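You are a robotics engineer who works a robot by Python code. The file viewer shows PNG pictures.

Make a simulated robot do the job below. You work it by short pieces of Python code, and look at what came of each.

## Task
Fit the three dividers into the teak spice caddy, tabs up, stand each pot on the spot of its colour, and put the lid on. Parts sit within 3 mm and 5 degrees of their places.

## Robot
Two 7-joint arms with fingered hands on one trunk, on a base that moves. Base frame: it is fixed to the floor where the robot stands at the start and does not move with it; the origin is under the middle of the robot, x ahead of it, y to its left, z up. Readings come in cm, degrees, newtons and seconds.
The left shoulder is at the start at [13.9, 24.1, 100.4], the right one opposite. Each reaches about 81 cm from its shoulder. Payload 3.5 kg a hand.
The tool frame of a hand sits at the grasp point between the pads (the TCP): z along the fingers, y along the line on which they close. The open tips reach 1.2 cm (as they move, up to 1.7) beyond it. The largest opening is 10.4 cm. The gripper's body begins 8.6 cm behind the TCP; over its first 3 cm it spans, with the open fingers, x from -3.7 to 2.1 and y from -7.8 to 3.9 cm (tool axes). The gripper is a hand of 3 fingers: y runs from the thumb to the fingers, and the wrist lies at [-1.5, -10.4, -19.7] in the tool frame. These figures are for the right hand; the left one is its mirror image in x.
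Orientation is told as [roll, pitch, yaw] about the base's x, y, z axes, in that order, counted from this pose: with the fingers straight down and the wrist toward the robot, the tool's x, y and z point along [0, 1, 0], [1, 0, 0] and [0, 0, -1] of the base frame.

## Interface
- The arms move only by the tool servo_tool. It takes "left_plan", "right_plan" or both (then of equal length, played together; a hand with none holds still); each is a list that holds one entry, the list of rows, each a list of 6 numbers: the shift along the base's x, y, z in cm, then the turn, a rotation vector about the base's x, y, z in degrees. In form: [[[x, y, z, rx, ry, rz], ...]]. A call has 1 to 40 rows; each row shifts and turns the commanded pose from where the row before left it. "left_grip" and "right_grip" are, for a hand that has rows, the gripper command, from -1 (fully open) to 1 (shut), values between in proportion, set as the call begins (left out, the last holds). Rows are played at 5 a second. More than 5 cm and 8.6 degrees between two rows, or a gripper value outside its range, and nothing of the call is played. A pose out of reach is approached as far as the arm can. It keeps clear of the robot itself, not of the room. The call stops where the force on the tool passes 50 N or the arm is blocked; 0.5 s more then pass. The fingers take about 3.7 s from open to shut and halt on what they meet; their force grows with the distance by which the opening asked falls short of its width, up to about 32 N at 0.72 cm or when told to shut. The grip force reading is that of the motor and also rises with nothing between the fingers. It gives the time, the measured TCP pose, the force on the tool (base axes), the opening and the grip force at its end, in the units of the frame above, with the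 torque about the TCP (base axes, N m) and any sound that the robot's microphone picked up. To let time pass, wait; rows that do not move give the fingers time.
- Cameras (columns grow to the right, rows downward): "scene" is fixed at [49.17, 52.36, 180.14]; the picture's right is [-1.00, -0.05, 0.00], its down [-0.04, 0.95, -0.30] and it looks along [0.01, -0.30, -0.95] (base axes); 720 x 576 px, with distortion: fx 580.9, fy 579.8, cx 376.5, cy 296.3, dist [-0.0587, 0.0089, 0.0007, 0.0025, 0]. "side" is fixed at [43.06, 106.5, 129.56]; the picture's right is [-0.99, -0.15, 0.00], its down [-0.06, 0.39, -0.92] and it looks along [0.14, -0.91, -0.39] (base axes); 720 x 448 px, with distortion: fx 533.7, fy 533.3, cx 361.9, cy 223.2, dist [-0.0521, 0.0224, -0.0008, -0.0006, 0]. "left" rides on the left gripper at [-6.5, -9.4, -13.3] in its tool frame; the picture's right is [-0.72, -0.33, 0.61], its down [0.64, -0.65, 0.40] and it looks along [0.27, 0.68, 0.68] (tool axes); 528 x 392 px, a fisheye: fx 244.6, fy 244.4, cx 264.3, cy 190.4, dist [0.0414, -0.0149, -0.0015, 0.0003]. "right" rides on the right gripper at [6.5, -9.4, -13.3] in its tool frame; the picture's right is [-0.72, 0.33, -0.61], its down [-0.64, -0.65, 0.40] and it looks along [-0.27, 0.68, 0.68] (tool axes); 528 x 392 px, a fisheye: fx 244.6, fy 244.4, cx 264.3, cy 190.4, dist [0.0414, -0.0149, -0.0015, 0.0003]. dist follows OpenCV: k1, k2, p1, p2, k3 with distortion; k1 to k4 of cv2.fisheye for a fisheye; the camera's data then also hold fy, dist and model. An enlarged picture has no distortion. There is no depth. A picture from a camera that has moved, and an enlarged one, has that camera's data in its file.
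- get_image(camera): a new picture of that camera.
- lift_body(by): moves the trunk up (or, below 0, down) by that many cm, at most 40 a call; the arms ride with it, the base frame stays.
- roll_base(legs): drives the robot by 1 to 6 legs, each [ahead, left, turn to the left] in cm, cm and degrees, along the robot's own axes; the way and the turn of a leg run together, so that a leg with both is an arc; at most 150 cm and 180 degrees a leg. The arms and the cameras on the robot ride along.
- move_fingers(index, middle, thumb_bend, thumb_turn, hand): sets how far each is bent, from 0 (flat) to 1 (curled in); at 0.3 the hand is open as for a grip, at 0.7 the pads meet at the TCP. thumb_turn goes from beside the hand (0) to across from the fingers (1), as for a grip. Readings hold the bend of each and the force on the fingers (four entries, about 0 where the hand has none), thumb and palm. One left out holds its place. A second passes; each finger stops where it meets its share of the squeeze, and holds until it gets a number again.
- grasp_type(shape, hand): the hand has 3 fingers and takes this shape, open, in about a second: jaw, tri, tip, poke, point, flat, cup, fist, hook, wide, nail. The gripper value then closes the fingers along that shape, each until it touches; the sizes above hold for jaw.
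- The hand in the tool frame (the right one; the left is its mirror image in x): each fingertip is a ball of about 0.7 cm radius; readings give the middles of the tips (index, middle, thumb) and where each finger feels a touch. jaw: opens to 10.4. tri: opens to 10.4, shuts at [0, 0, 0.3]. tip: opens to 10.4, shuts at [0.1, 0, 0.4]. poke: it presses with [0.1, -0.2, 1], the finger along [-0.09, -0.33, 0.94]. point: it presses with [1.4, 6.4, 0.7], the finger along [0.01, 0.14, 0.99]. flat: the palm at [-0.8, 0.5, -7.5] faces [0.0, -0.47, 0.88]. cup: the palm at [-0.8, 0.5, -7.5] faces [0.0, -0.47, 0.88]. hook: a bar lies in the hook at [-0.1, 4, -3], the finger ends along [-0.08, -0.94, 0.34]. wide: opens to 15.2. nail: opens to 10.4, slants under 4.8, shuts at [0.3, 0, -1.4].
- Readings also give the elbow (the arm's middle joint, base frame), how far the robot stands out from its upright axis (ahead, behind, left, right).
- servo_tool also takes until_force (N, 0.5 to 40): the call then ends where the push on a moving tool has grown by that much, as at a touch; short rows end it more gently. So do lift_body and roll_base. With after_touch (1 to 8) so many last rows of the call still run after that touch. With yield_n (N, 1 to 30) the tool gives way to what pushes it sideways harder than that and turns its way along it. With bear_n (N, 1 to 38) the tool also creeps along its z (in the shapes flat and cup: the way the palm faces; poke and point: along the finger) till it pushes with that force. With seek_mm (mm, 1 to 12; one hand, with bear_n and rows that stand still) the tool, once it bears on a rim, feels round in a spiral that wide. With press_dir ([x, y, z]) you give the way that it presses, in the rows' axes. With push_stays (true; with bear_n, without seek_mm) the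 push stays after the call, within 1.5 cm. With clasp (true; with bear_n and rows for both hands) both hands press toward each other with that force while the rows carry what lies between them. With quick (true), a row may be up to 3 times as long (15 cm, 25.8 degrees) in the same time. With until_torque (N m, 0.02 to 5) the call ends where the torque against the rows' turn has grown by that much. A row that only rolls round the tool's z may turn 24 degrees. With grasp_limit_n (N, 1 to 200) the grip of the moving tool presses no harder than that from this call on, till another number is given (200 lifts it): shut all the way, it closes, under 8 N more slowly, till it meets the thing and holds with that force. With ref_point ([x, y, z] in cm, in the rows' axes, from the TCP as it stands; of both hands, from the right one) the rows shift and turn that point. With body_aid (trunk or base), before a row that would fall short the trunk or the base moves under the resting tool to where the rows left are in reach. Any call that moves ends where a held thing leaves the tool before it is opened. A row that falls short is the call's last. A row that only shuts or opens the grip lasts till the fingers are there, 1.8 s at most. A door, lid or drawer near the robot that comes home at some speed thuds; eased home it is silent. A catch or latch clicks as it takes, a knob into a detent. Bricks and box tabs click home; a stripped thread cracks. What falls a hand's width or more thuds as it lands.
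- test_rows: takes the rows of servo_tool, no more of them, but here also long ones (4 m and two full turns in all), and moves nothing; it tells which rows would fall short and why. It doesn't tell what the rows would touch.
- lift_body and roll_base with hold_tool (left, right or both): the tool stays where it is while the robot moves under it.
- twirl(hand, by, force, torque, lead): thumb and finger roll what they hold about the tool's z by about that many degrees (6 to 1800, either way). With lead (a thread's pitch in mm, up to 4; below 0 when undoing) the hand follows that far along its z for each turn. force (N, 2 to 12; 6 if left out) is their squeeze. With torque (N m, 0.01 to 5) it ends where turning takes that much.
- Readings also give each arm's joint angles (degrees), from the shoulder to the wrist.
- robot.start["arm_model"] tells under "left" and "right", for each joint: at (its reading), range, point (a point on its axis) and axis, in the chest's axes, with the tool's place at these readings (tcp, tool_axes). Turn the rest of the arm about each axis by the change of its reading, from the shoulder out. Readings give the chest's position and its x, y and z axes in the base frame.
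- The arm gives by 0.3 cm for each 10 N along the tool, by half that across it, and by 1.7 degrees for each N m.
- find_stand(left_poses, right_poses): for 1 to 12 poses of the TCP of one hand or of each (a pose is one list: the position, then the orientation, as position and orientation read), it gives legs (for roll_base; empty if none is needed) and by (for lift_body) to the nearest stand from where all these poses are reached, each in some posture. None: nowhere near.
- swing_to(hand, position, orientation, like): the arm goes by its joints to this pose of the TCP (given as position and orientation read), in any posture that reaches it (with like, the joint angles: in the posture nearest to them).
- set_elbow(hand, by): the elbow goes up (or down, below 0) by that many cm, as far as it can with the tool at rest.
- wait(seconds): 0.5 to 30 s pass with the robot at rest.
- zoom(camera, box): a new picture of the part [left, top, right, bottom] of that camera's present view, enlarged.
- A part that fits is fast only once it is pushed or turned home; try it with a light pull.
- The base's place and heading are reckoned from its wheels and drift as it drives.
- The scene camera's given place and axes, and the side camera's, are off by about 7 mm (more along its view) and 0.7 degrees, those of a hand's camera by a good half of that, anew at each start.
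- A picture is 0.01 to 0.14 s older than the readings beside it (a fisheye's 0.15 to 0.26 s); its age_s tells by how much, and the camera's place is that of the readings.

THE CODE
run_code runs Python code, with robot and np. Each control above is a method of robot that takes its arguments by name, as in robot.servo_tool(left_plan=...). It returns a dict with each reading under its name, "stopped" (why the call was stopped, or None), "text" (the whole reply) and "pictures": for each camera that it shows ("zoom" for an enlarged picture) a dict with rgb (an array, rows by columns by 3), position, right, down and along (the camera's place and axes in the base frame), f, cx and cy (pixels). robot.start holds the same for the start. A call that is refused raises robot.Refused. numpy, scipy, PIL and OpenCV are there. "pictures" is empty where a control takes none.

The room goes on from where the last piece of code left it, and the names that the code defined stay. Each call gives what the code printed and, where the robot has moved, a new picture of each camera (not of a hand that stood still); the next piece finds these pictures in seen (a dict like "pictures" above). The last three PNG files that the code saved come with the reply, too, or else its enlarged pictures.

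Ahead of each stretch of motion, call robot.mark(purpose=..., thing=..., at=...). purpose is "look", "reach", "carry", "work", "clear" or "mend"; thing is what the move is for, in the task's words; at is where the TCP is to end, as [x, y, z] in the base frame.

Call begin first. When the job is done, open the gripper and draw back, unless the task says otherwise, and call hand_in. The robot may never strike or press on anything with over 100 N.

Request:
begin()

```text
The code runs in /workdir/runs/start0.
time_s: 0.0
left_position: [34.69, 44.83, 115.75]
left_orientation: [-0.1, -0.2, 0.0]
left_wrist_force: [-1.2, -0.8, -0.2]
left_wrist_torque: [0.02, -0.02, -0.02]
left_finger_gap: 10.39
left_finger_force: 0.1
left_shape: jaw
left_bend: [0.3, 0.3, 0.3, 0.97]
left_finger forces: [0.0, 0.0, 0.1, 0.0, 0.0, 0.0]
left_fingertips: [[-0.51, 5.81, 0.28], [1.12, 5.86, 0.42], [-0.02, -5.94, 0.18]]
left_joint angles: [38.8, 106.5, 45.9, 96.7, 110.6, -114.2, 20.2]
left_elbow: [12.17, 52.57, 110.54]
right_position: [51.83, 3.42, 117.41]
right_orientation: [0.1, 0.0, 0.0]
right_wrist_force: [-0.2, -0.2, -0.8]
right_wrist_torque: [0.04, 0.01, 0.0]
right_finger_gap: 10.37
right_finger_force: 0.0
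right_shape: jaw
right_bend: [0.3, 0.3, 0.3, 0.97]
right_finger forces: [0.0, 0.0, 0.0, 0.0, 0.1, 0.1]
right_fingertips: [[0.64, 5.85, 0.28], [-1.09, 5.88, 0.4], [-0.03, -5.91, 0.2]]
right_joint angles: [146.9, -3.8, -61.5, 62.2, 76.1, -115.2, 62.9]
right_elbow: [37.09, -19.36, 119.57]
trunk travel left (down, up): [-10.5, 65.0]
robot x, y, heading: [-0.08, 0.14, 0.0]
stands out: [59.4, 24.0, 59.0, 30.0]
chest position: [12.1, -0.01, 101.07]
chest axes: [[0.9426, 0.0, -0.334], [0.0, 1.0, 0.0], [0.334, 0.0, 0.9426]]
at 0 s; pictures: scene, right, left, side
```

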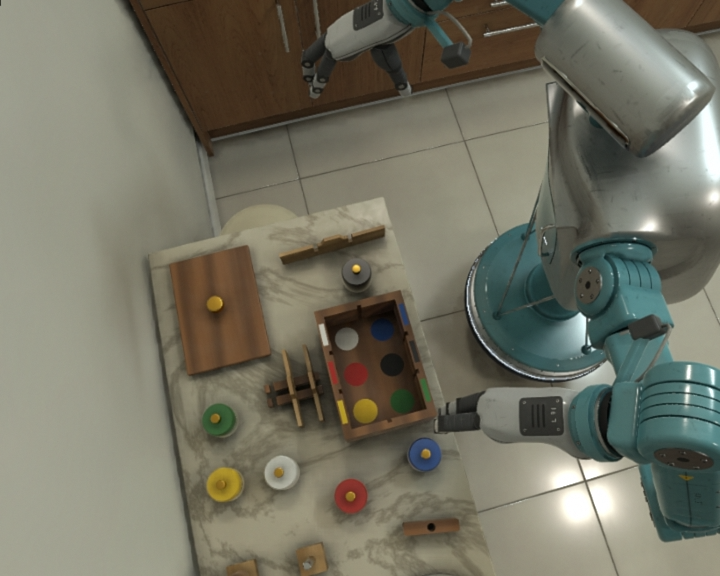

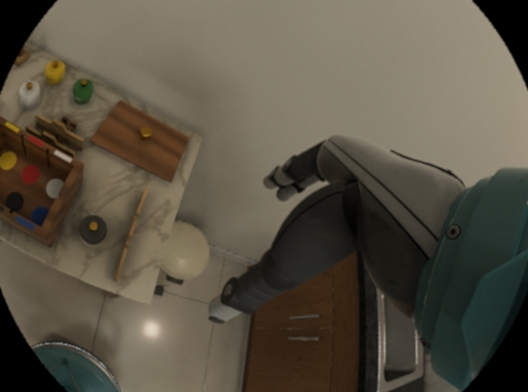

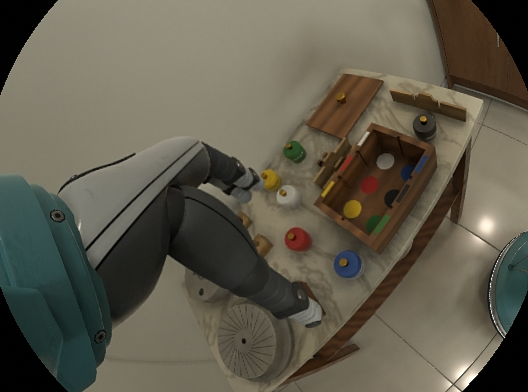

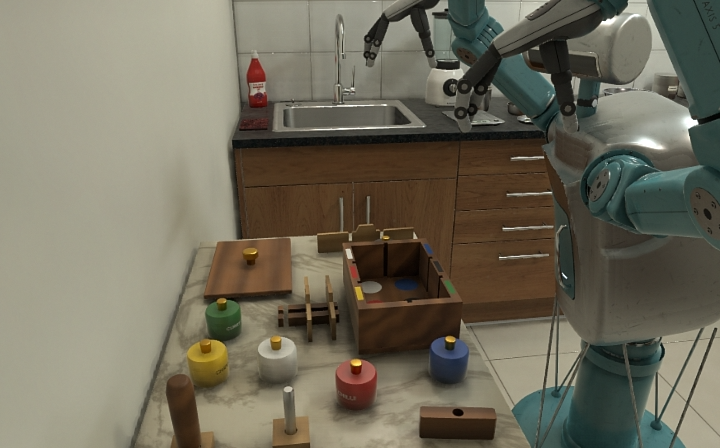

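```python
import numpy as np, cv2
from PIL import Image
print(robot.start.keys())
print(robot.start['arm_model'])
for k,v in robot.start['pictures'].items():
    print(k,{a:b for a,b in v.items() if a!='rgb'})
z1=robot.zoom(camera='scene',box=[250,210,450,370])
z2=robot.zoom(camera='scene',box=[250,300,450,460])
z3=robot.zoom(camera='side',box=[260,210,480,360])
print({a:b for a,b in z1['pictures']['zoom'].items() if a!='rgb'}, z1['pictures']['zoom']['rgb'].shape)
print(z1['text'])
```

```text
dict_keys(['stopped', 'text', 'time_s', 'left_position', 'left_orientation', 'left_wrist_force', 'left_wrist_torque', 'left_finger_gap', 'left_finger_force', 'left_shape', 'left_bend', 'left_finger forces', 'left_fingertips', 'left_joint angles', 'left_elbow', 'right_position', 'right_orientation', 'right_wrist_force', 'right_wrist_torque', 'right_finger_gap', 'right_finger_force', 'right_shape', 'right_bend', 'right_finger forces', 'right_fingertips', 'right_joint angles', 'right_elbow', 'trunk travel left (down, up)', 'robot x, y, heading', 'stands out', 'chest position', 'chest axes', 'pictures', 'arm_model'])
{'left': {'at': [38.85, 106.47, 45.86, 96.7, 110.61, -114.19, 20.15], 'range': [[-66.0, 170.0], [-23.0, 147.0], [-147.0, 147.0], [2.0, 144.0], [-164.0, 164.0], [-115.0, 115.0], [-172.0, 172.0]], 'point': [[2.0, 17.35, 0.0], [2.0, 24.05, 0.0], [0.39, 32.73, 2.0], [-3.05, 52.39, 9.46], [-2.35, 52.26, 18.79], [0.12, 46.31, 36.59], [4.71, 46.31, 33.56]], 'axis': [[0.0, -1.0, 0.0], [0.7788, 0.0, 0.6273], [0.1779, -0.959, -0.2208], [0.9778, 0.1975, -0.07], [-0.1307, 0.314, -0.9404], [-0.1909, -0.9387, -0.2869], [-0.8338, 0.0009, 0.552]], 'slides': [False, False, False, False, False, False, False], 'tcp': [16.55, 44.79, 21.48], 'tool_axes': [[0.0008, 1.0, -0.0004], [0.9427, -0.0006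, 0.3337], [0.3337, -0.0006, -0.9427]]}, 'right': {'at': [146.88, -3.8, -61.48, 62.16, 76.13, -115.17, 62.95], 'range': [[-66.0, 170.0], [-23.0, 147.0], [-147.0, 147.0], [2.0, 144.0], [-164.0, 164.0], [-115.0, 115.0], [-172.0, 172.0]], 'point': [[2.0, -17.35, 0.0], [2.0, -24.05, 0.0], [6.93, -23.45, 7.56], [17.21, -19.54, 25.81], [18.04, -13.36, 32.8], [15.63, 1.9, 43.74], [20.22, 1.9, 40.7]], 'axis': [[0.0, -1.0, 0.0], [0.8375, 0.0, -0.5465], [0.5453, 0.0662, 0.8356], [-0.7186, -0.4764, 0.5066], [-0.1271, 0.8062, 0.5779], [0.4915, -0.4549, 0.7426], [0.8338, -0.0004, -0.5521]], 'slides': [False, False, False, False, False, False, False], 'tcp': [32.06, 3.4, 28.63], 'tool_axes': [[0.0004, 1.0, -0.0001], [0.9427, -0.0003, 0.3337], [0.3337, -0.0002, -0.9427]]}}
scene {'position': array([ 49.17,  52.36, 180.14]), 'right': array([-0.999 , -0.0457,  0.    ]), 'down': array([-0.0436,  0.9525, -0.3015]), 'along': array([ 0.0138, -0.3012, -0.9535]), 'f': 580.9, 'cx': 376.5, 'cy': 296.3, 'fy': 579.8, 'dist': array([-0.0587,  0.0089,  0.0007,  0.0025,  0.    ]), 'model': 'radial', 'age_s': 0.103}
right {'position': array([ 42.37,  10.03, 130.64]), 'right': array([ 0.3266, -0.719 ,  0.6134]), 'down': array([-0.6522, -0.6412, -0.4044]), 'along': array([ 0.6841, -0.268 , -0.6784]), 'f': 244.6, 'cx': 264.3, 'cy': 190.4, 'fy': 244.4, 'dist': array([ 0.0414, -0.0149, -0.0015,  0.0003]), 'model': 'fisheye', 'age_s': 0.231}
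left {'position': array([ 25.46,  38.24, 129.03]), 'right': array([-0.3257, -0.7206, -0.6121]), 'down': array([-0.6523,  0.6399, -0.4062]), 'along': array([ 0.6844,  0.267 , -0.6785]), 'f': 244.6, 'cx': 264.3, 'cy': 190.4, 'fy': 244.4, 'dist': array([ 0.0414, -0.0149, -0.0015,  0.0003]), 'model': 'fisheye', 'age_s': 0.23}
side {'position': array([ 43.06, 106.5 , 129.56]), 'right': array([-0.9881, -0.1539,  0.    ]), 'down': array([-0.0604,  0.388 , -0.9197]), 'along': array([ 0.1416, -0.9087, -0.3926]), 'f': 533.7, 'cx': 361.9, 'cy': 223.2, 'fy': 533.3, 'dist': array([-0.0521,  0.0224, -0.0008, -0.0006,  0.    ]), 'model': 'radial', 'age_s': 0.09}
{'position': array([ 49.17,  52.36, 180.14]), 'right': array([-0.999 , -0.0457,  0.    ]), 'down': array([-0.0436,  0.9525, -0.3015]), 'along': array([ 0.0138, -0.3012, -0.9535]), 'f': 2082.3, 'cx': 456.2, 'cy': 312.1, 'age_s': 0.103} (579, 720, 3)
3.58 times; it has an f, cx and cy of its own
at 0 s; pictures: 002_zoom.png, 003_zoom.png, 004_zoom.png
```

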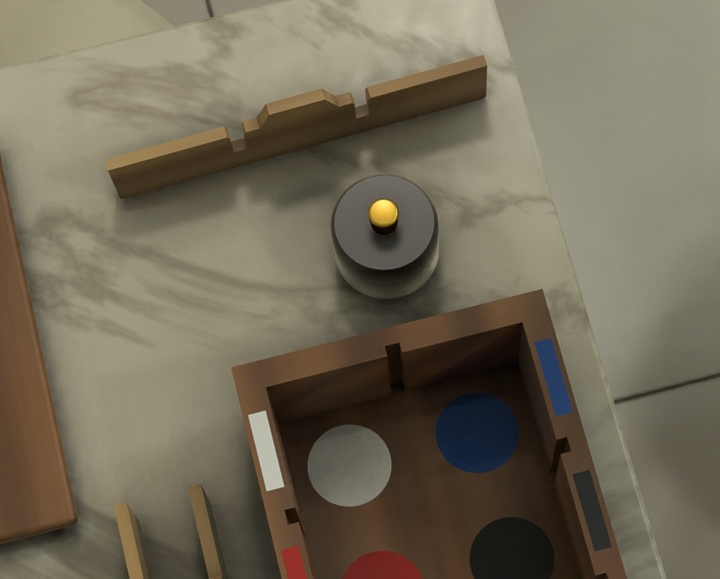

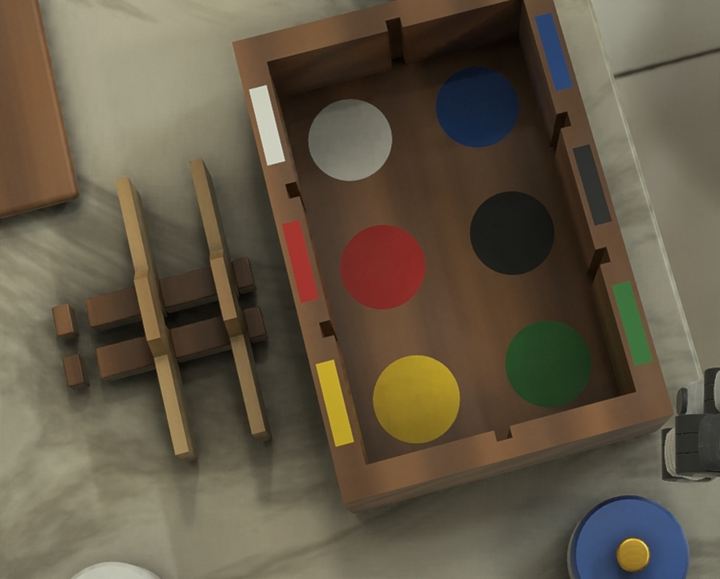

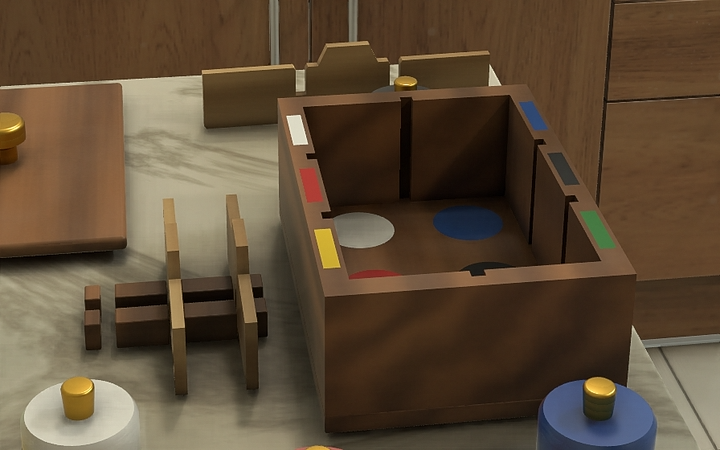

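```python
from scipy.spatial.transform import Rotation as Rot
from scipy.optimize import least_squares
np.set_printoptions(precision=2,suppress=True,linewidth=150)
def camR(c): return np.array([c['right'],c['down'],c['along']],float)
def ray(c,u,v):
    fy=c.get('fy',c['f'])
    K=np.array([[c['f'],0,c['cx']],[0,fy,c['cy']],[0,0,1.]])
    p=np.array([[[u,v]]],float)
    m=c.get('model')
    if m=='fisheye': x,y=cv2.fisheye.undistortPoints(p,K,np.array(c['dist'],float))[0,0]
    elif m=='radial': x,y=cv2.undistortPoints(p,K,np.array(c['dist'],float))[0,0]
    else: x,y=(u-c['cx'])/c['f'],(v-c['cy'])/fy
    d=camR(c).T@np.array([x,y,1.]); return np.array(c['position'],float),d/np.linalg.norm(d)
def proj(c,P):
    P=np.atleast_2d(np.array(P,float)); q=(P-np.array(c['position']))@camR(c).T
    fy=c.get('fy',c['f']); m=c.get('model')
    if m=='fisheye':
        r=np.hypot(q[:,0],q[:,1]); th=np.arctan2(r,q[:,2]); k=c['dist']
        td=th*(1+k[0]*th**2+k[1]*th**4+k[2]*th**6+k[3]*th**8)
        x=q[:,0]/np.maximum(r,1e-9)*td; y=q[:,1]/np.maximum(r,1e-9)*td
    else:
        x=q[:,0]/q[:,2]; y=q[:,1]/q[:,2]
        if m=='radial':
            k1,k2,p1,p2,k3=c['dist']; r2=x*x+y*y; g=1+k1*r2+k2*r2**2+k3*r2**3
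            x,y=x*g+2*p1*x*y+p2*(r2+2*x*x), y*g+p1*(r2+2*y*y)+2*p2*x*y
    return np.stack([c['f']*x+c['cx'],fy*y+c['cy']],1)
def onz(c,u,v,z):
    o,d=ray(c,u,v); return o+d*(z-o[2])/d[2]
def tri(obs):
    A=np.zeros((3,3));b=np.zeros(3);rs=[ray(*o) for o in obs]
    for o,d in rs:
        M=np.eye(3)-np.outer(d,d);A+=M;b+=M@o
    p=np.linalg.solve(A,b)
    return p,[float(np.round(np.linalg.norm((np.eye(3)-np.outer(d,d))@(p-o)),2)) for o,d in rs]
def Z(cam,box):
    return robot.zoom(camera=cam,box=list(box))['pictures']['zoom']
S0=robot.start['pictures']
za=Z('side',[305,215,425,290])
zb=Z('side',[265,268,355,348])
zc=Z('side',[195,228,315,308])
```

```text
at 0 s; pictures: 005_zoom.png, 006_zoom.png, 007_zoom.png
```

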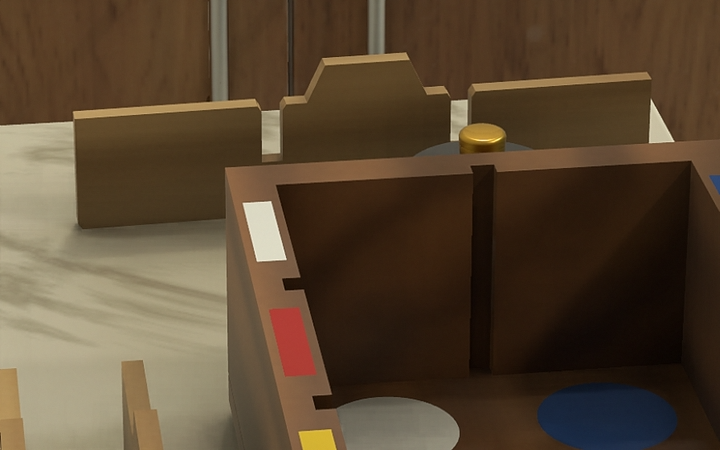

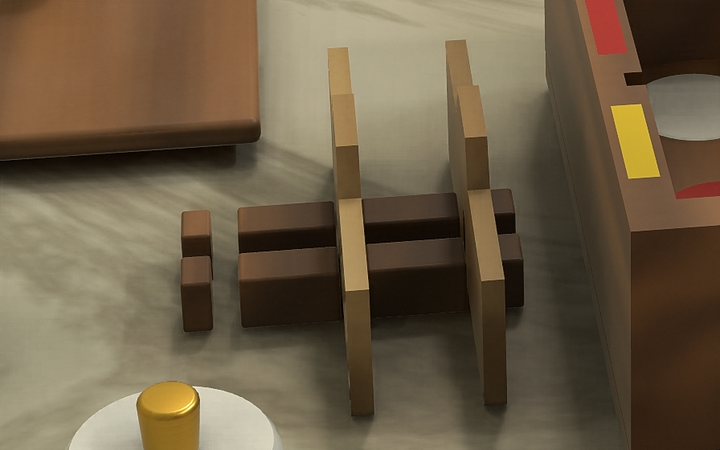

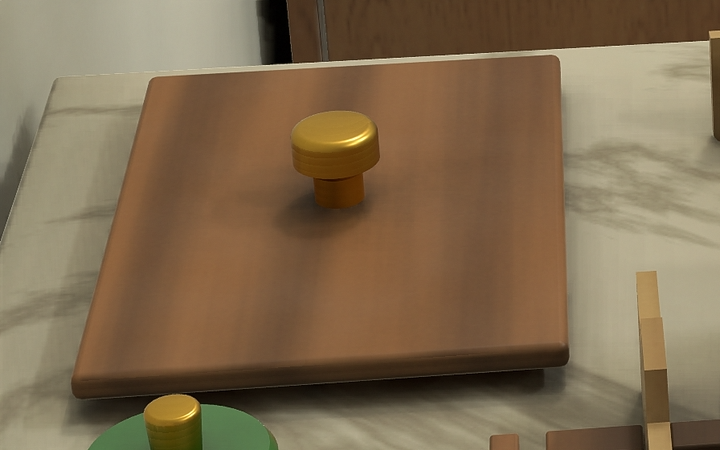

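```python
zl1=Z('left',[300,110,450,260])
zl2=Z('left',[370,70,490,160])
zr1=Z('right',[0,90,170,290])
```

```text
at 0 s; pictures: 008_zoom.png, 009_zoom.png, 010_zoom.png
```

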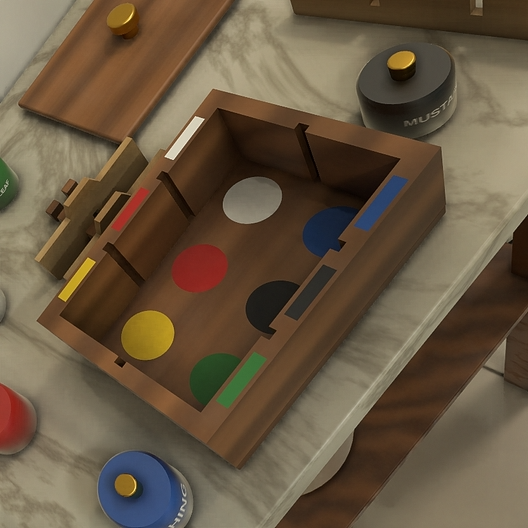

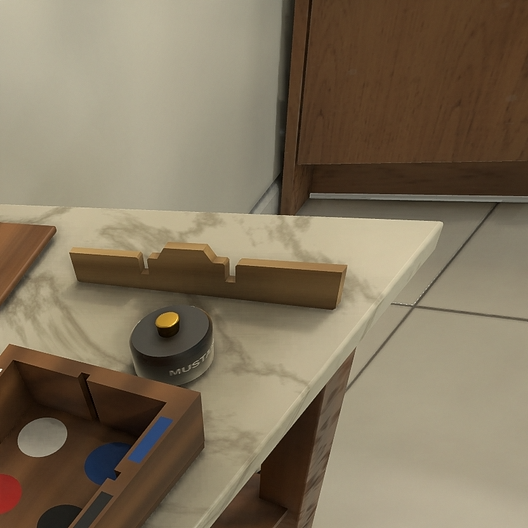

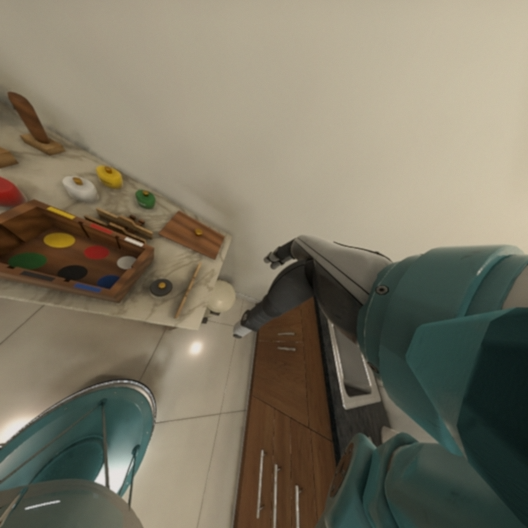

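```python
def info(c): print({a:b for a,b in c.items() if a!='rgb'})
info(zl1);info(zr1)
zr2=Z('right',[10,110,110,250]);info(zr2)
zr3=Z('right',[70,170,170,290]);info(zr3)
zs=Z('scene',[285,285,465,445]);info(zs)
```

```text
{'position': array([ 25.46,  38.24, 129.03]), 'right': array([-0.33, -0.72, -0.61]), 'down': array([-0.65,  0.64, -0.41]), 'along': array([ 0.68,  0.27, -0.68]), 'f': 645.0, 'cx': -94.9, 'cy': 283.2, 'age_s': 0.23}
{'position': array([ 42.37,  10.03, 130.64]), 'right': array([ 0.33, -0.72,  0.61]), 'down': array([-0.65, -0.64, -0.4 ]), 'along': array([ 0.68, -0.27, -0.68]), 'f': 123.1, 'cx': 263.8, 'cy': 263.8, 'age_s': 0.231}
{'position': array([ 42.37,  10.03, 130.64]), 'right': array([ 0.33, -0.72,  0.61]), 'down': array([-0.65, -0.64, -0.4 ]), 'along': array([ 0.68, -0.27, -0.68]), 'f': 531.0, 'cx': 909.1, 'cy': 304.2, 'age_s': 0.231}
{'position': array([ 42.37,  10.03, 130.64]), 'right': array([ 0.33, -0.72,  0.61]), 'down': array([-0.65, -0.64, -0.4 ]), 'along': array([ 0.68, -0.27, -0.68]), 'f': 802.7, 'cx': 852.2, 'cy': 87.0, 'age_s': 0.231}
{'position': array([ 49.17,  52.36, 180.14]), 'right': array([-1.  , -0.05,  0.  ]), 'down': array([-0.04,  0.95, -0.3 ]), 'along': array([ 0.01, -0.3 , -0.95]), 'f': 2085.4, 'cx': 366.1, 'cy': 40.6, 'age_s': 0.103}
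at 0 s; pictures: 011_zoom.png, 012_zoom.png, 013_zoom.png
```

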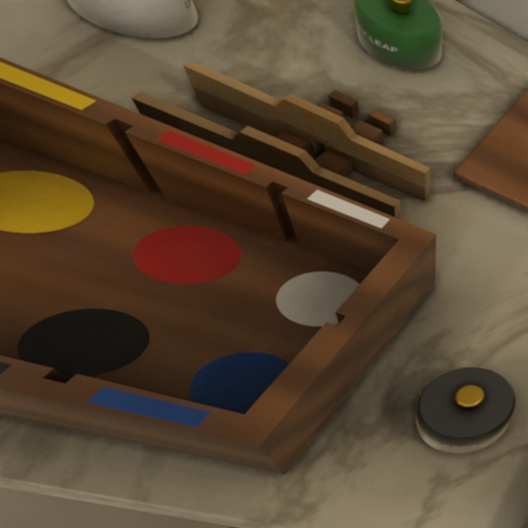

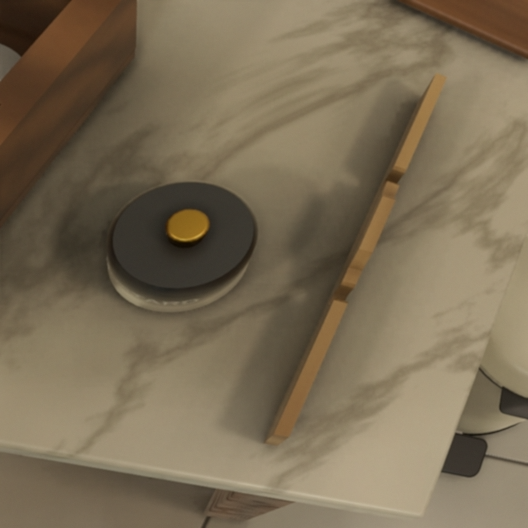

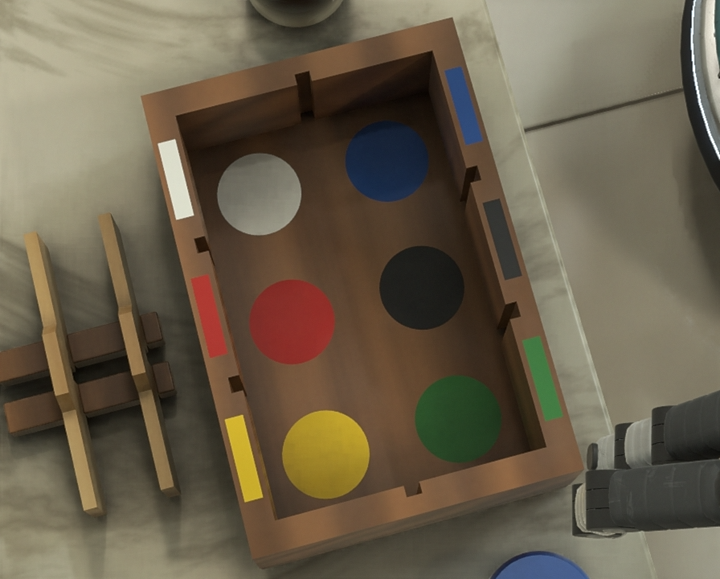

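```python
z1=z1['pictures']['zoom'] if 'pictures' in z1 else z1
z2=z2['pictures']['zoom'] if 'pictures' in z2 else z2
z3=z3['pictures']['zoom'] if 'pictures' in z3 else z3
C={'W':[(zs,141.5,96),(z3,277.5,99),(zl1,213,89),(zr2,437,236)],
'B':[(zs,453,17.5),(z3,524,84.5),(zl1,442,147),(zr2,259,447)],
'G':[(zs,584,470),(z3,636,274),(zl1,205,444)],
'Y':[(zs,254,556),(z3,325,296),(zl1,36,320)]}
for k,v in C.items(): print(k,tri(v),tri(v[:2]))
zp1=Z('scene',[190,390,330,515]);zp2=Z('scene',[320,425,460,535]);zp3=Z('side',[175,285,325,395])
```

```text
W (array([59.34, 26.07, 90.11]), [1.42, 0.79, 0.54, 0.5]) (array([59.48, 27.27, 91.47]), [0.78, 0.78])
B (array([45.48, 21.88, 90.21]), [1.33, 0.68, 0.59, 0.37]) (array([45.87, 23.  , 91.33]), [0.75, 0.75])
G (array([39.47, 42.01, 90.38]), [1.09, 0.57, 0.69]) (array([39.79, 42.74, 91.24]), [0.66, 0.66])
Y (array([53.35, 46.1 , 90.33]), [1.06, 0.6, 0.69]) (array([53.45, 46.81, 91.31]), [0.62, 0.62])
at 0 s; pictures: 014_zoom.png, 015_zoom.png, 016_zoom.png
```

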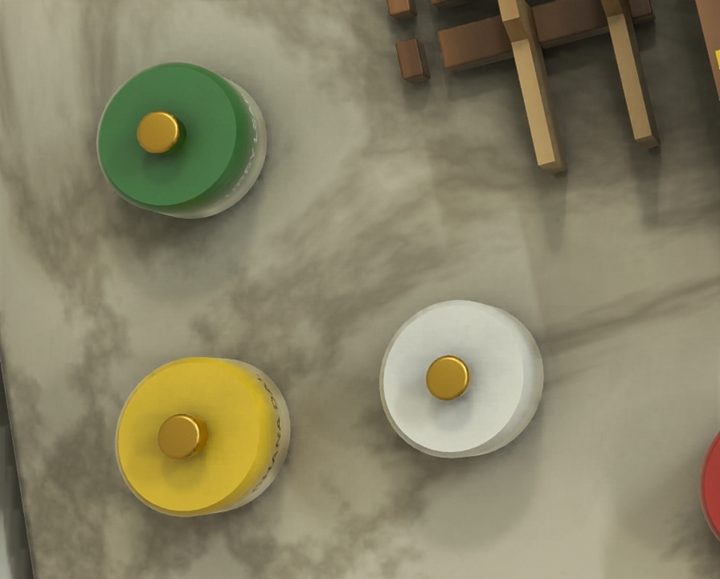

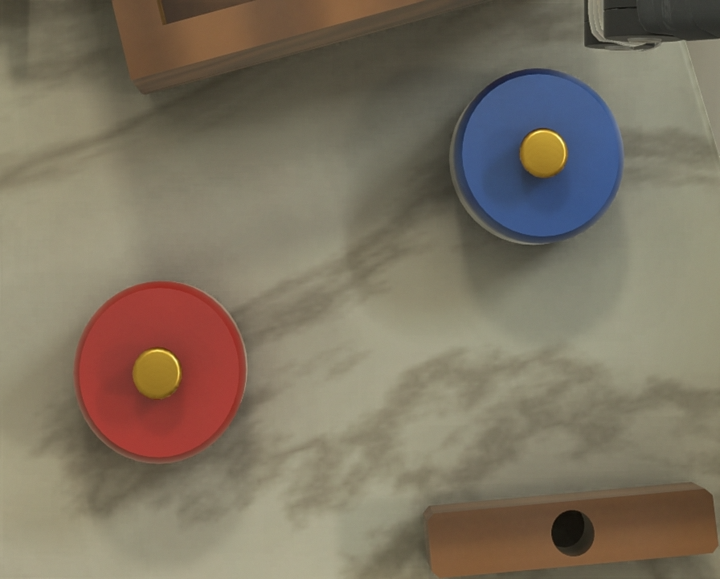

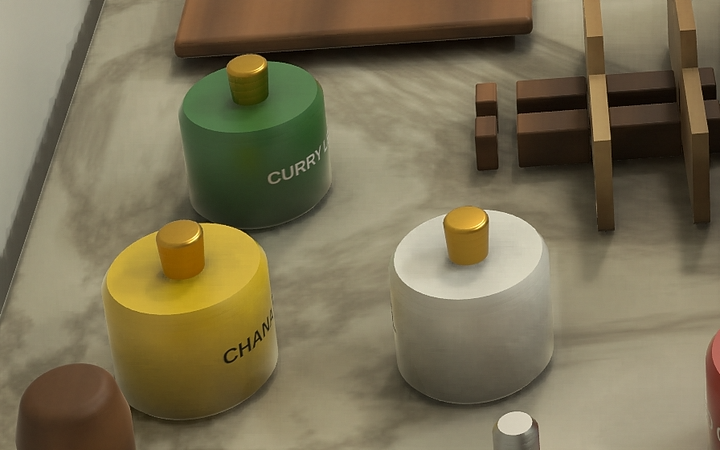

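```python
zp4=Z('side',[325,320,485,420]);zp5=Z('scene',[145,240,305,380]);zl3=Z('left',[250,130,380,290])
```

```text
at 0 s; pictures: 017_zoom.png, 018_zoom.png, 019_zoom.png
```

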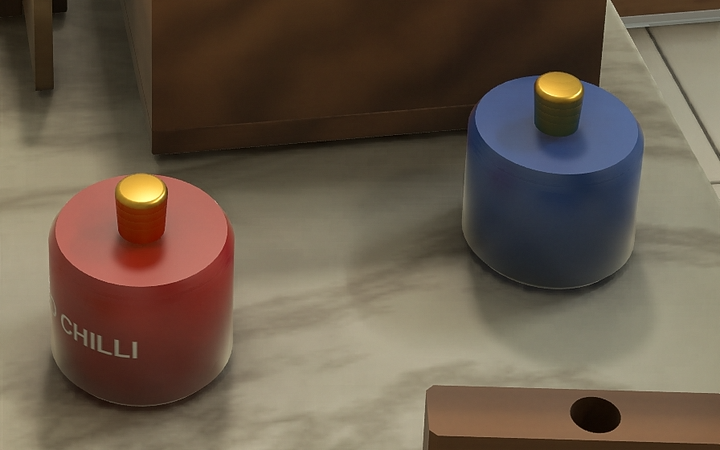

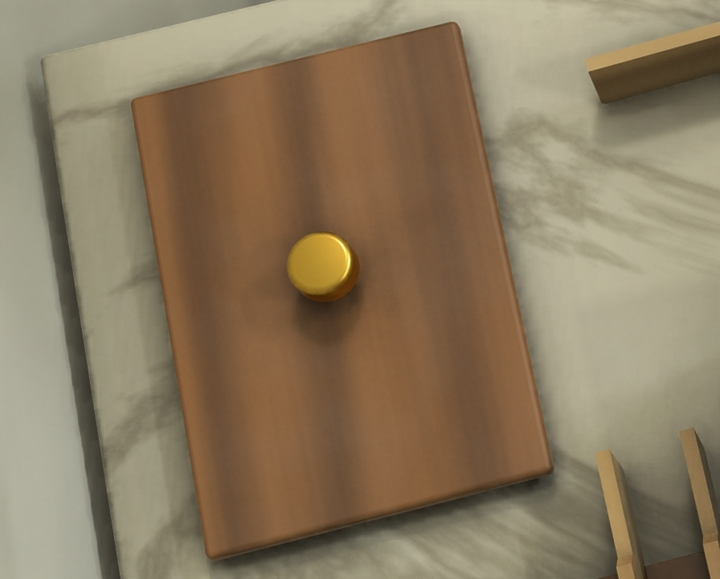

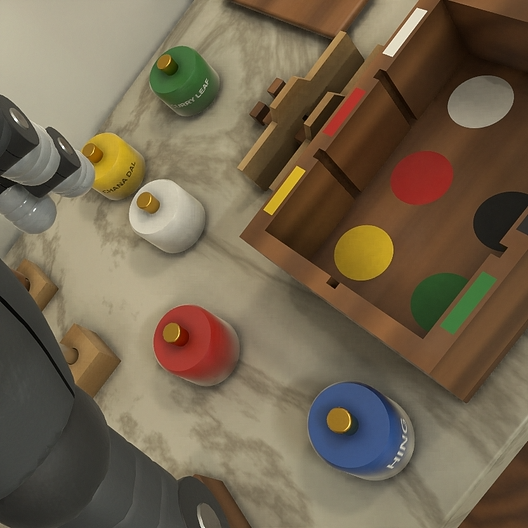

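```python
R0=np.array([[0,1,0],[1,0,0],[0,0,-1.]]).T
def Rtool(o): return Rot.from_euler('xyz',o,degrees=True).as_matrix()@R0
def tips(r,h): return np.array(r[h+'_position'])+np.array(r[h+'_fingertips'])@Rtool(r[h+'_orientation']).T
def over(c,pts,name,rad=None,lines=None):
    im=np.ascontiguousarray(c['rgb']).copy()
    for P in pts:
        p=proj(c,P)[0]
        cv2.circle(im,(int(round(p[0]*16)),int(round(p[1]*16))),24,(255,0,255),-1,cv2.LINE_AA,4)
        if rad:
            rr=rad*c['f']/((np.array(P)-c['position'])@c['along'])
            cv2.circle(im,(int(round(p[0]*16)),int(round(p[1]*16))),int(rr*16),(255,0,255),1,cv2.LINE_AA,4)
    for L in (lines or []):
        q=proj(c,L); cv2.polylines(im,[np.round(q*16).astype(np.int32)],False,(0,255,255),1,cv2.LINE_AA,4)
    Image.fromarray(im).save(name)
st=robot.start
zf1=Z('side',[440,60,590,150]); over(zf1,tips(st,'left'),'f1.png',0.7)
zf2=Z('side',[345,0,465,80]); over(zf2,tips(st,'right'),'f2.png',0.7)
zf3=Z('scene',[290,10,430,120]); over(zf3,tips(st,'right'),'f3.png',0.7)
```

```text
at 0 s; pictures: f1.png, f2.png, f3.png
```

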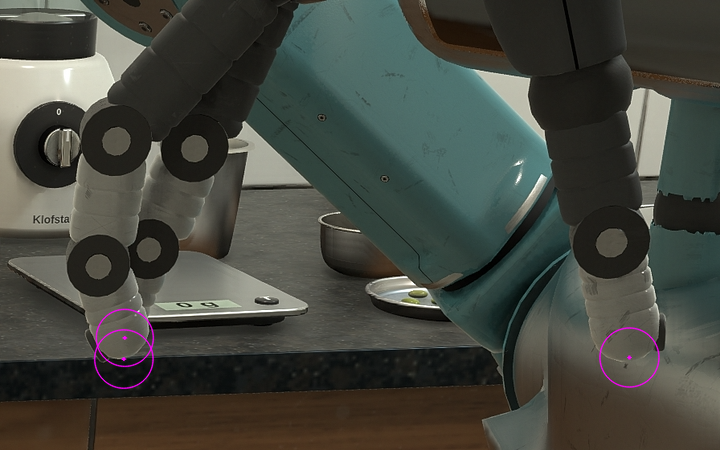

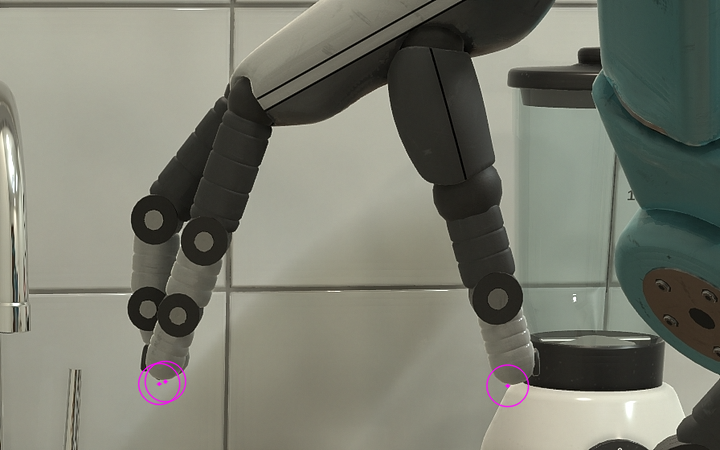

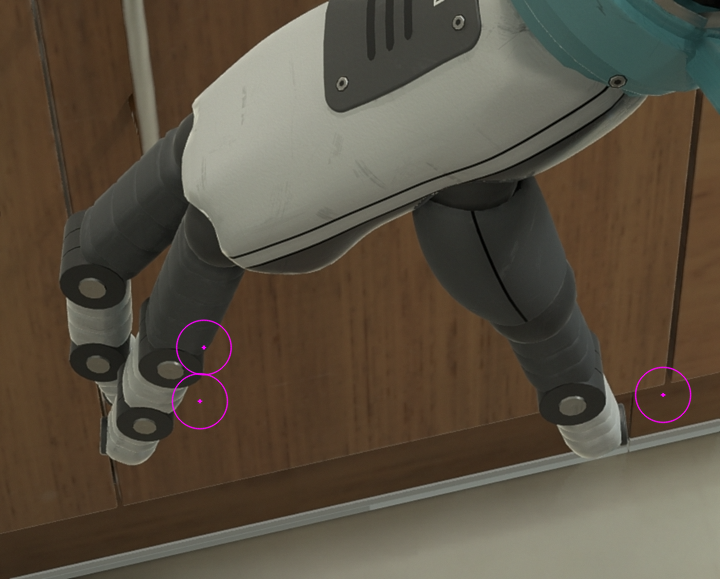

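```python
zf4=Z('left',[190,140,350,340]); over(zf4,tips(st,'left'),'f4.png',0.7)
zf5=Z('right',[180,140,340,340]); over(zf5,tips(st,'right'),'f5.png',0.7)
zf6=Z('scene',[420,370,560,470]); over(zf6,tips(st,'left'),'f6.png',0.7)
```

```text
at 0 s; pictures: f4.png, f5.png, f6.png
```

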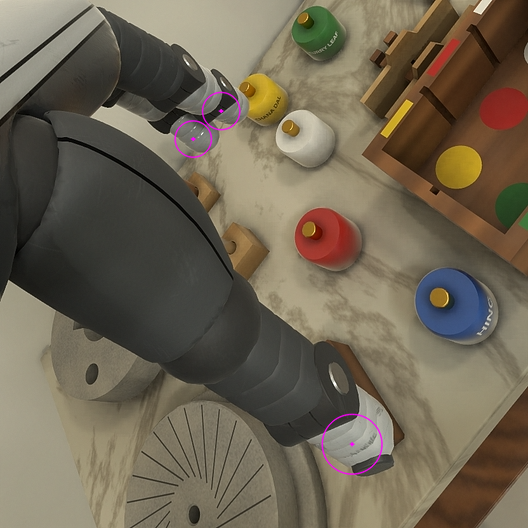

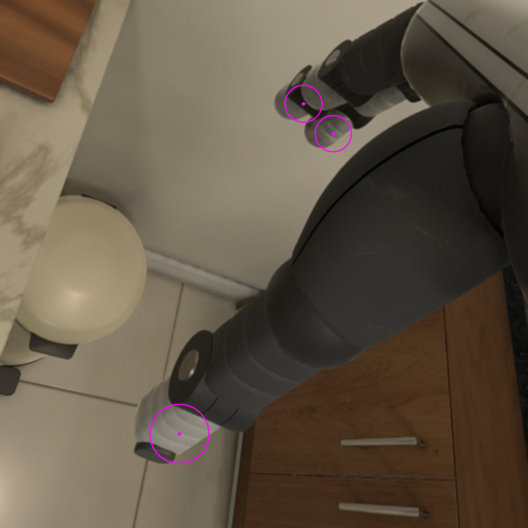

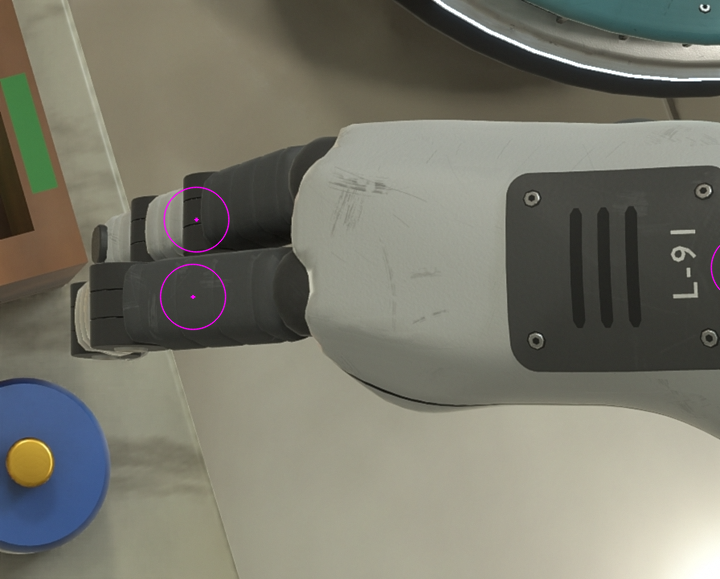

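```python
CAL={k:np.zeros(6) for k in ['scene','side','left','right']}
def cc(c,name,p=None):
    p=CAL[name] if p is None else p
    R=camR(c); U,_,Vt=np.linalg.svd(R); R=U@Vt
    R2=Rot.from_rotvec(np.radians(p[3:])).as_matrix()@R
    d=dict(c); d['position']=np.array(c['position'])+R.T@p[:3]; d['right'],d['down'],d['along']=R2
    return d
OBS=[] # (pointname, camname, pic, u, v, sigma_cm)
def add(pn,cn,pic,u,v,s=0.06): OBS.append((pn,cn,pic,u,v,s))
for k,v in C.items():
    for cn,o in zip(['scene','side','left','right'],v): add('c'+k,cn,*o)
add('cY','left',zl3,240,236);add('cG','left',zl3,425,376)
# inner top corners
add('iW','scene',zs,176,116);add('iB','scene',zs,433,52);add('iG','scene',zs,545,447);add('iY','scene',zs,275,518)
add('iW','side',za,275,184);add('iB','side',za,691,161);add('iG','side',z3,601,261);add('iY','side',z3,349,278)
add('iW','left',zl1,219,108);add('iB','left',zl1,401,158);add('iG','left',zl1,200,410);add('iY','left',zl1,63,315)
# knob tops
add('kgreen','scene',zp1,157,132);add('kyellow','scene',zp1,180,437);add('kwhite','scene',zp1,447,377.5)
add('kred','scene',zp2,157,374);add('kblue','scene',zp2,544,153);add('kblack','scene',z1,383.5,213)
add('kgreen','side',zp3,247,64);add('kyellow','side',zp3,179,233);add('kwhite','side',zp3,465.5,218.5)
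add('kred','side',zp4,141,189);add('kblue','side',zp4,559,85);add('kblack','side',za,482,133)
add('kgreen','left',zl3,164,62);add('kyellow','left',zl3,89,151);add('kwhite','left',zl3,145,200);add('kred','left',zl3,172,332);add('kblue','left',zl3,338.5,420)
add('kblack','left',zl1,401,60);add('kblack','right',zr3,188,224);add('kblack','right',zr2,469,395)
add('klid','scene',zp5,319,264);add('klid','side',zc,335,131);add('klid','left',zl1,120,15)
# spots
add('swhite','scene',zs,259,194);add('sred','scene',zs,292.5,321.5);add('syellow','scene',zs,326,454.5);add('sblue','scene',zs,387,161.5);add('sblack','scene',zs,422,287.5);add('sgreen','scene',zs,458,418.5)
add('swhite','left',zl1,252,200);add('sred','left',zl1,199.5,267);add('syellow','left',zl1,148,335)
add('sred','right',zr2,187,254);add('sblack','right',zr2,85,342);add('sblue','side',za,607,417)
# long divider top ends (mid thickness)
add('LA','scene',z1,108,163.5);add('LB','scene',z1,485.5,60)
add('LA','side',za,73.5,115);add('LB','side',za,649,75.5)
add('LA','left',zl2,71,249);add('LB','left',zl2,346,267)
add('LA','right',zr3,440,75);add('LB','right',zr3,278,437)
# caddy bottom corners
add('bY','side',zp4,153,156);add('bG','left',zl1,238,468);add('bB','left',zl1,445,212);add('bW','right',zr2,435,289);add('bB','right',zr2,284,474)
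KNOWN={}
for h in ['left','right']:
    for n,p in zip('imt',tips(st,h)): KNOWN[h+n+'0']=p
add('leftm0','side',zf1,120,332,.15);add('leftt0','side',zf1,625,333,.15)
add('righti0','side',zf2,166,360,.15);add('rightt0','side',zf2,513,362,.15)
add('righti0','scene',zf3,131,437,.15);add('rightt0','scene',zf3,592,432,.15);add('lefti0','scene',zf6,127,243,.2)
add('leftt0','left',zf4,362,443,.15);add('lefti0','left',zf4,225,112,.15);add('leftm0','left',zf4,198,139,.15)
add('rightt0','right',zf5,167,432,.15);add('righti0','right',zf5,293,101,.15);add('rightm0','right',zf5,324,131,.15)
def camdir(pic,u,v):
    o,d=ray(pic,u,v); q=np.linalg.solve(camR(pic).T,d); return q/np.linalg.norm(q)
def caddy_pts(q):
    cx,cy,yaw,zt,a,b,ai,bi,zf,sa,sb,z0=q
    R=Rot.from_euler('z',yaw,degrees=True).as_matrix(); T=lambda x,y,z: np.array([cx,cy,0])+R@np.array([x,y,z])
    P={}
    for k,(sx,sy) in {'W':(1,-1),'B':(-1,-1),'G':(-1,1),'Y':(1,1)}.items():
        P['c'+k]=T(sx*a,sy*b,zt);P['i'+k]=T(sx*ai,sy*bi,zt);P['b'+k]=T(sx*a,sy*b,z0)
    for k,(sx,sy) in {'white':(1,-1),'red':(1,0),'yellow':(1,1),'blue':(-1,-1),'black':(-1,0),'green':(-1,1)}.items(): P['s'+k]=T(sx*sa,sy*sb,zf)
    return P
Q=np.array([49.4,34,16.5,90.3,7.2,10.5,6,9.2,83.5,3.1,6.2,83])
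def BA(verbose=True):
    global Q,PTS
    cp=caddy_pts(Q)
    free=sorted({o[0] for o in OBS if o[0] not in cp and o[0] not in KNOWN})
    init=[tri([(cc(o[2],o[1]),o[3],o[4]) for o in OBS if o[0]==n])[0] for n in free]
    cams=list(CAL); dirs=[camdir(o[2],o[3],o[4]) for o in OBS]
    Rs=[]
    for o in OBS:
        U,_,Vt=np.linalg.svd(camR(o[2])); Rs.append(U@Vt)
    def unpack(x):
        P=caddy_pts(x[24:36]);P.update(KNOWN);P.update({n:x[36+3*i:39+3*i] for i,n in enumerate(free)});return P
    def res(x,raw=False):
        P=unpack(x);r=[]
        dR={c:Rot.from_rotvec(np.radians(x[6*i+3:6*i+6])).as_matrix() for i,c in enumerate(cams)}
        for o,d,R in zip(OBS,dirs,Rs):
            i=cams.index(o[1]);pos=np.array(o[2]['position'])+R.T@x[6*i:6*i+3]
            w=(dR[o[1]]@R).T@d; e=P[o[0]]-pos; e=e-w*(e@w)
            r.append(e if raw else e/o[5])
        if raw: return r
        r=list(np.concatenate(r))
        for i,c in enumerate(cams):
            s=np.array([.5,.5,.9,.5,.5,.5])*(1 if i<2 else .55); r+=list(x[6*i:6*i+6]/s)
        ks=[P[n][2] for n in free if n[0]=='k' and n!='klid']; r+=list((np.array(ks)-np.mean(ks))/0.03)
        r.append((P['LA'][2]-P['LB'][2])/0.03)
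        return np.array(r)
    x0=np.concatenate([np.concatenate([CAL[c] for c in cams]),Q]+init)
    s=least_squares(res,x0,loss='soft_l1',f_scale=2)
    for i,c in enumerate(cams): CAL[c]=s.x[6*i:6*i+6]
    Q=s.x[24:36];PTS=unpack(s.x)
    sd=np.sqrt(np.diag(np.linalg.inv(s.jac.T@s.jac)))
    print(CAL);print('Q',Q,'\nsd',sd[24:36])
    if verbose:
        for n in free: print(n,PTS[n])
    e=res(s.x,True);print('rms',np.sqrt(np.mean(np.sum(np.square(e),1))))
    for o,ee in zip(OBS,e):
        if np.linalg.norm(ee)>0.12: print('  big',o[0],o[1],ee)
BA()
```

```text
{'scene': array([ 1.06, -0.52,  0.15, -0.22, -0.31, -0.49]), 'side': array([0.31, 0.5 , 0.16, 0.15, 0.2 , 0.16]), 'left': array([-0.19, -0.17, -0.45,  0.3 ,  0.13, -0.06]), 'right': array([ 0.29,  0.07, -0.51, -0.08, -0.19,  0.04])}
Q [48.98 33.76 16.77 89.98  7.23 10.49  5.95  9.14 83.44  3.14  6.31 82.35] 
sd [0.08 0.08 0.13 0.13 0.03 0.04 0.03 0.04 0.16 0.02 0.03 0.17]
LA [66.15 14.82 86.22]
LB [47.99  8.62 86.21]
kblack [52.62 17.36 87.66]
kblue [40.44 47.48 87.64]
kgreen [73.74 43.34 87.65]
klid [76.47 24.03 86.17]
kred [51.82 54.17 87.64]
kwhite [62.99 51.09 87.64]
kyellow [71.79 53.35 87.64]
rms 0.08493275148478618
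  big cG left [ 0.05 -0.19 -0.  ]
  big iY left [0.11 0.14 0.09]
  big bG left [-0.14  0.01 -0.04]
  big bW right [0.16 0.2  0.12]
  big leftt0 side [-0.11  0.01  0.07]
  big righti0 side [0.12 0.02 0.02]
  big rightt0 scene [-0.1  -0.15  0.12]
  big lefti0 scene [-0.23  0.2   0.  ]
  big leftt0 left [0.16 0.02 0.05]
  big rightt0 right [0.24 0.1  0.02]
at 0 s; pictures: none, as the robot has not moved
```

```python
zd1=Z('scene',[250,335,360,435]); zd2=Z('scene',[275,205,395,285]); zd3=Z('left',[305,130,360,195])
def Rz(a): return Rot.from_euler('z',a,degrees=True).as_matrix()
def toC(P): return Rz(-Q[2])@(np.array(P)-np.array([Q[0],Q[1],0]))
def frC(p): return Rz(Q[2])@np.array(p,float)+np.array([Q[0],Q[1],0])
def onplane(c,u,v,p0,n):
    o,d=ray(c,u,v); return o+d*((p0-o)@n)/(d@n)
LA,LB=PTS['LA'],PTS['LB']; Lc=(LA+LB)/2; Lu=(LA-LB)/np.linalg.norm(LA-LB); Ln=np.cross([0,0,1],Lu)
print(Lc,np.degrees(np.arctan2(Lu[1],Lu[0])),np.linalg.norm(LA-LB))
c=cc(za,'side')
for n,(u,v) in dict(tl=(73,119),bl=(78,228),n1=(261,110),n1b=(262,162),n1r=(282,108),sh=(306,102),tabl=(324,65),tabr=(409,60),shr=(428,94),n2=(450,98),n2r=(472,94),tr=(651,79)).items():
    p=onplane(c,u,v,Lc+0.32*Ln,Ln); print(n,round((p-Lc)@Lu,2),round(p[2],2))
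c=cc(zs,'scene')
for n,(u,v) in dict(a=(295,73),b=(309,70),c=(405,487),d=(419,483),e=(407,496),f=(421,492),g=(194,239),h=(197,253),i=(229,378),j=(232,392),k=(477,166),l=(481,180),m=(517,302),n=(521,316)).items(): print(n,toC(onz(c,u,v,Q[3])))
c=cc(zp2,'scene')
print('pot',np.linalg.norm(onz(c,74,372,85.5)-onz(c,247,372,85.5)),'knob',np.linalg.norm(onz(c,132,374,87.5)-onz(c,182,374,87.5)))
c=cc(zp4,'side'); k=PTS['kred']; n=k-c['position']; n[2]=0; n/=np.linalg.norm(n)
print('pot top',onplane(c,142,230,k,n),'knob base front',onplane(c,142,244,k-0.65*n,n),'bottom front',onplane(c,142,406,k-2.4*n,n))
for a,b in [((132,99),(148,76)),((458,21),(559,55)),((552,470),(569,346)),((207,557),(72,377))]:
    print('lid',tri([(cc(zp5,'scene'),*a),(cc(zc,'side'),*b)]))
```

```text
[57.07 11.72 86.22] 18.83294607636657 19.19576857996851
tl 9.66 86.19
bl 9.62 82.26
n1 3.53 86.05
n1b 3.51 84.17
n1r 2.83 86.07
sh 2.04 86.22
tabl 1.44 87.5
tabr -1.38 87.47
shr -2.03 86.21
n2 -2.77 86.01
n2r -3.51 86.1
tr -9.58 86.19
a [ 0.34 -9.74 89.98]
b [-0.31 -9.71 89.98]
c [ 0.3   9.27 89.98]
d [-0.32  9.26 89.98]
e [ 0.32  9.66 89.98]
f [-0.3   9.65 89.98]
g [ 6.51 -3.45 89.98]
h [ 6.52 -2.81 89.98]
i [ 6.45  2.88 89.98]
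j [ 6.47  3.5  89.98]
k [-6.45 -3.48 89.98]
l [-6.45 -2.82 89.98]
m [-6.49  2.85 89.98]
n [-6.49  3.49 89.98]
pot 5.231887269032239 knob 1.4798581449408608
pot top [51.8  54.17 86.2 ] knob base front [51.69 54.81 86.25] bottom front [51.41 56.53 82.12]
lid (array([86.39, 16.13, 83.67]), [0.08, 0.08])
lid (array([72.54, 11.9 , 83.6 ]), [0.01, 0.01])
lid (array([66.52, 31.81, 83.55]), [0.03, 0.03])
lid (array([80.34, 35.96, 83.61]), [0.0, 0.0])
at 0 s; pictures: 026_zoom.png, 027_zoom.png, 028_zoom.png
```

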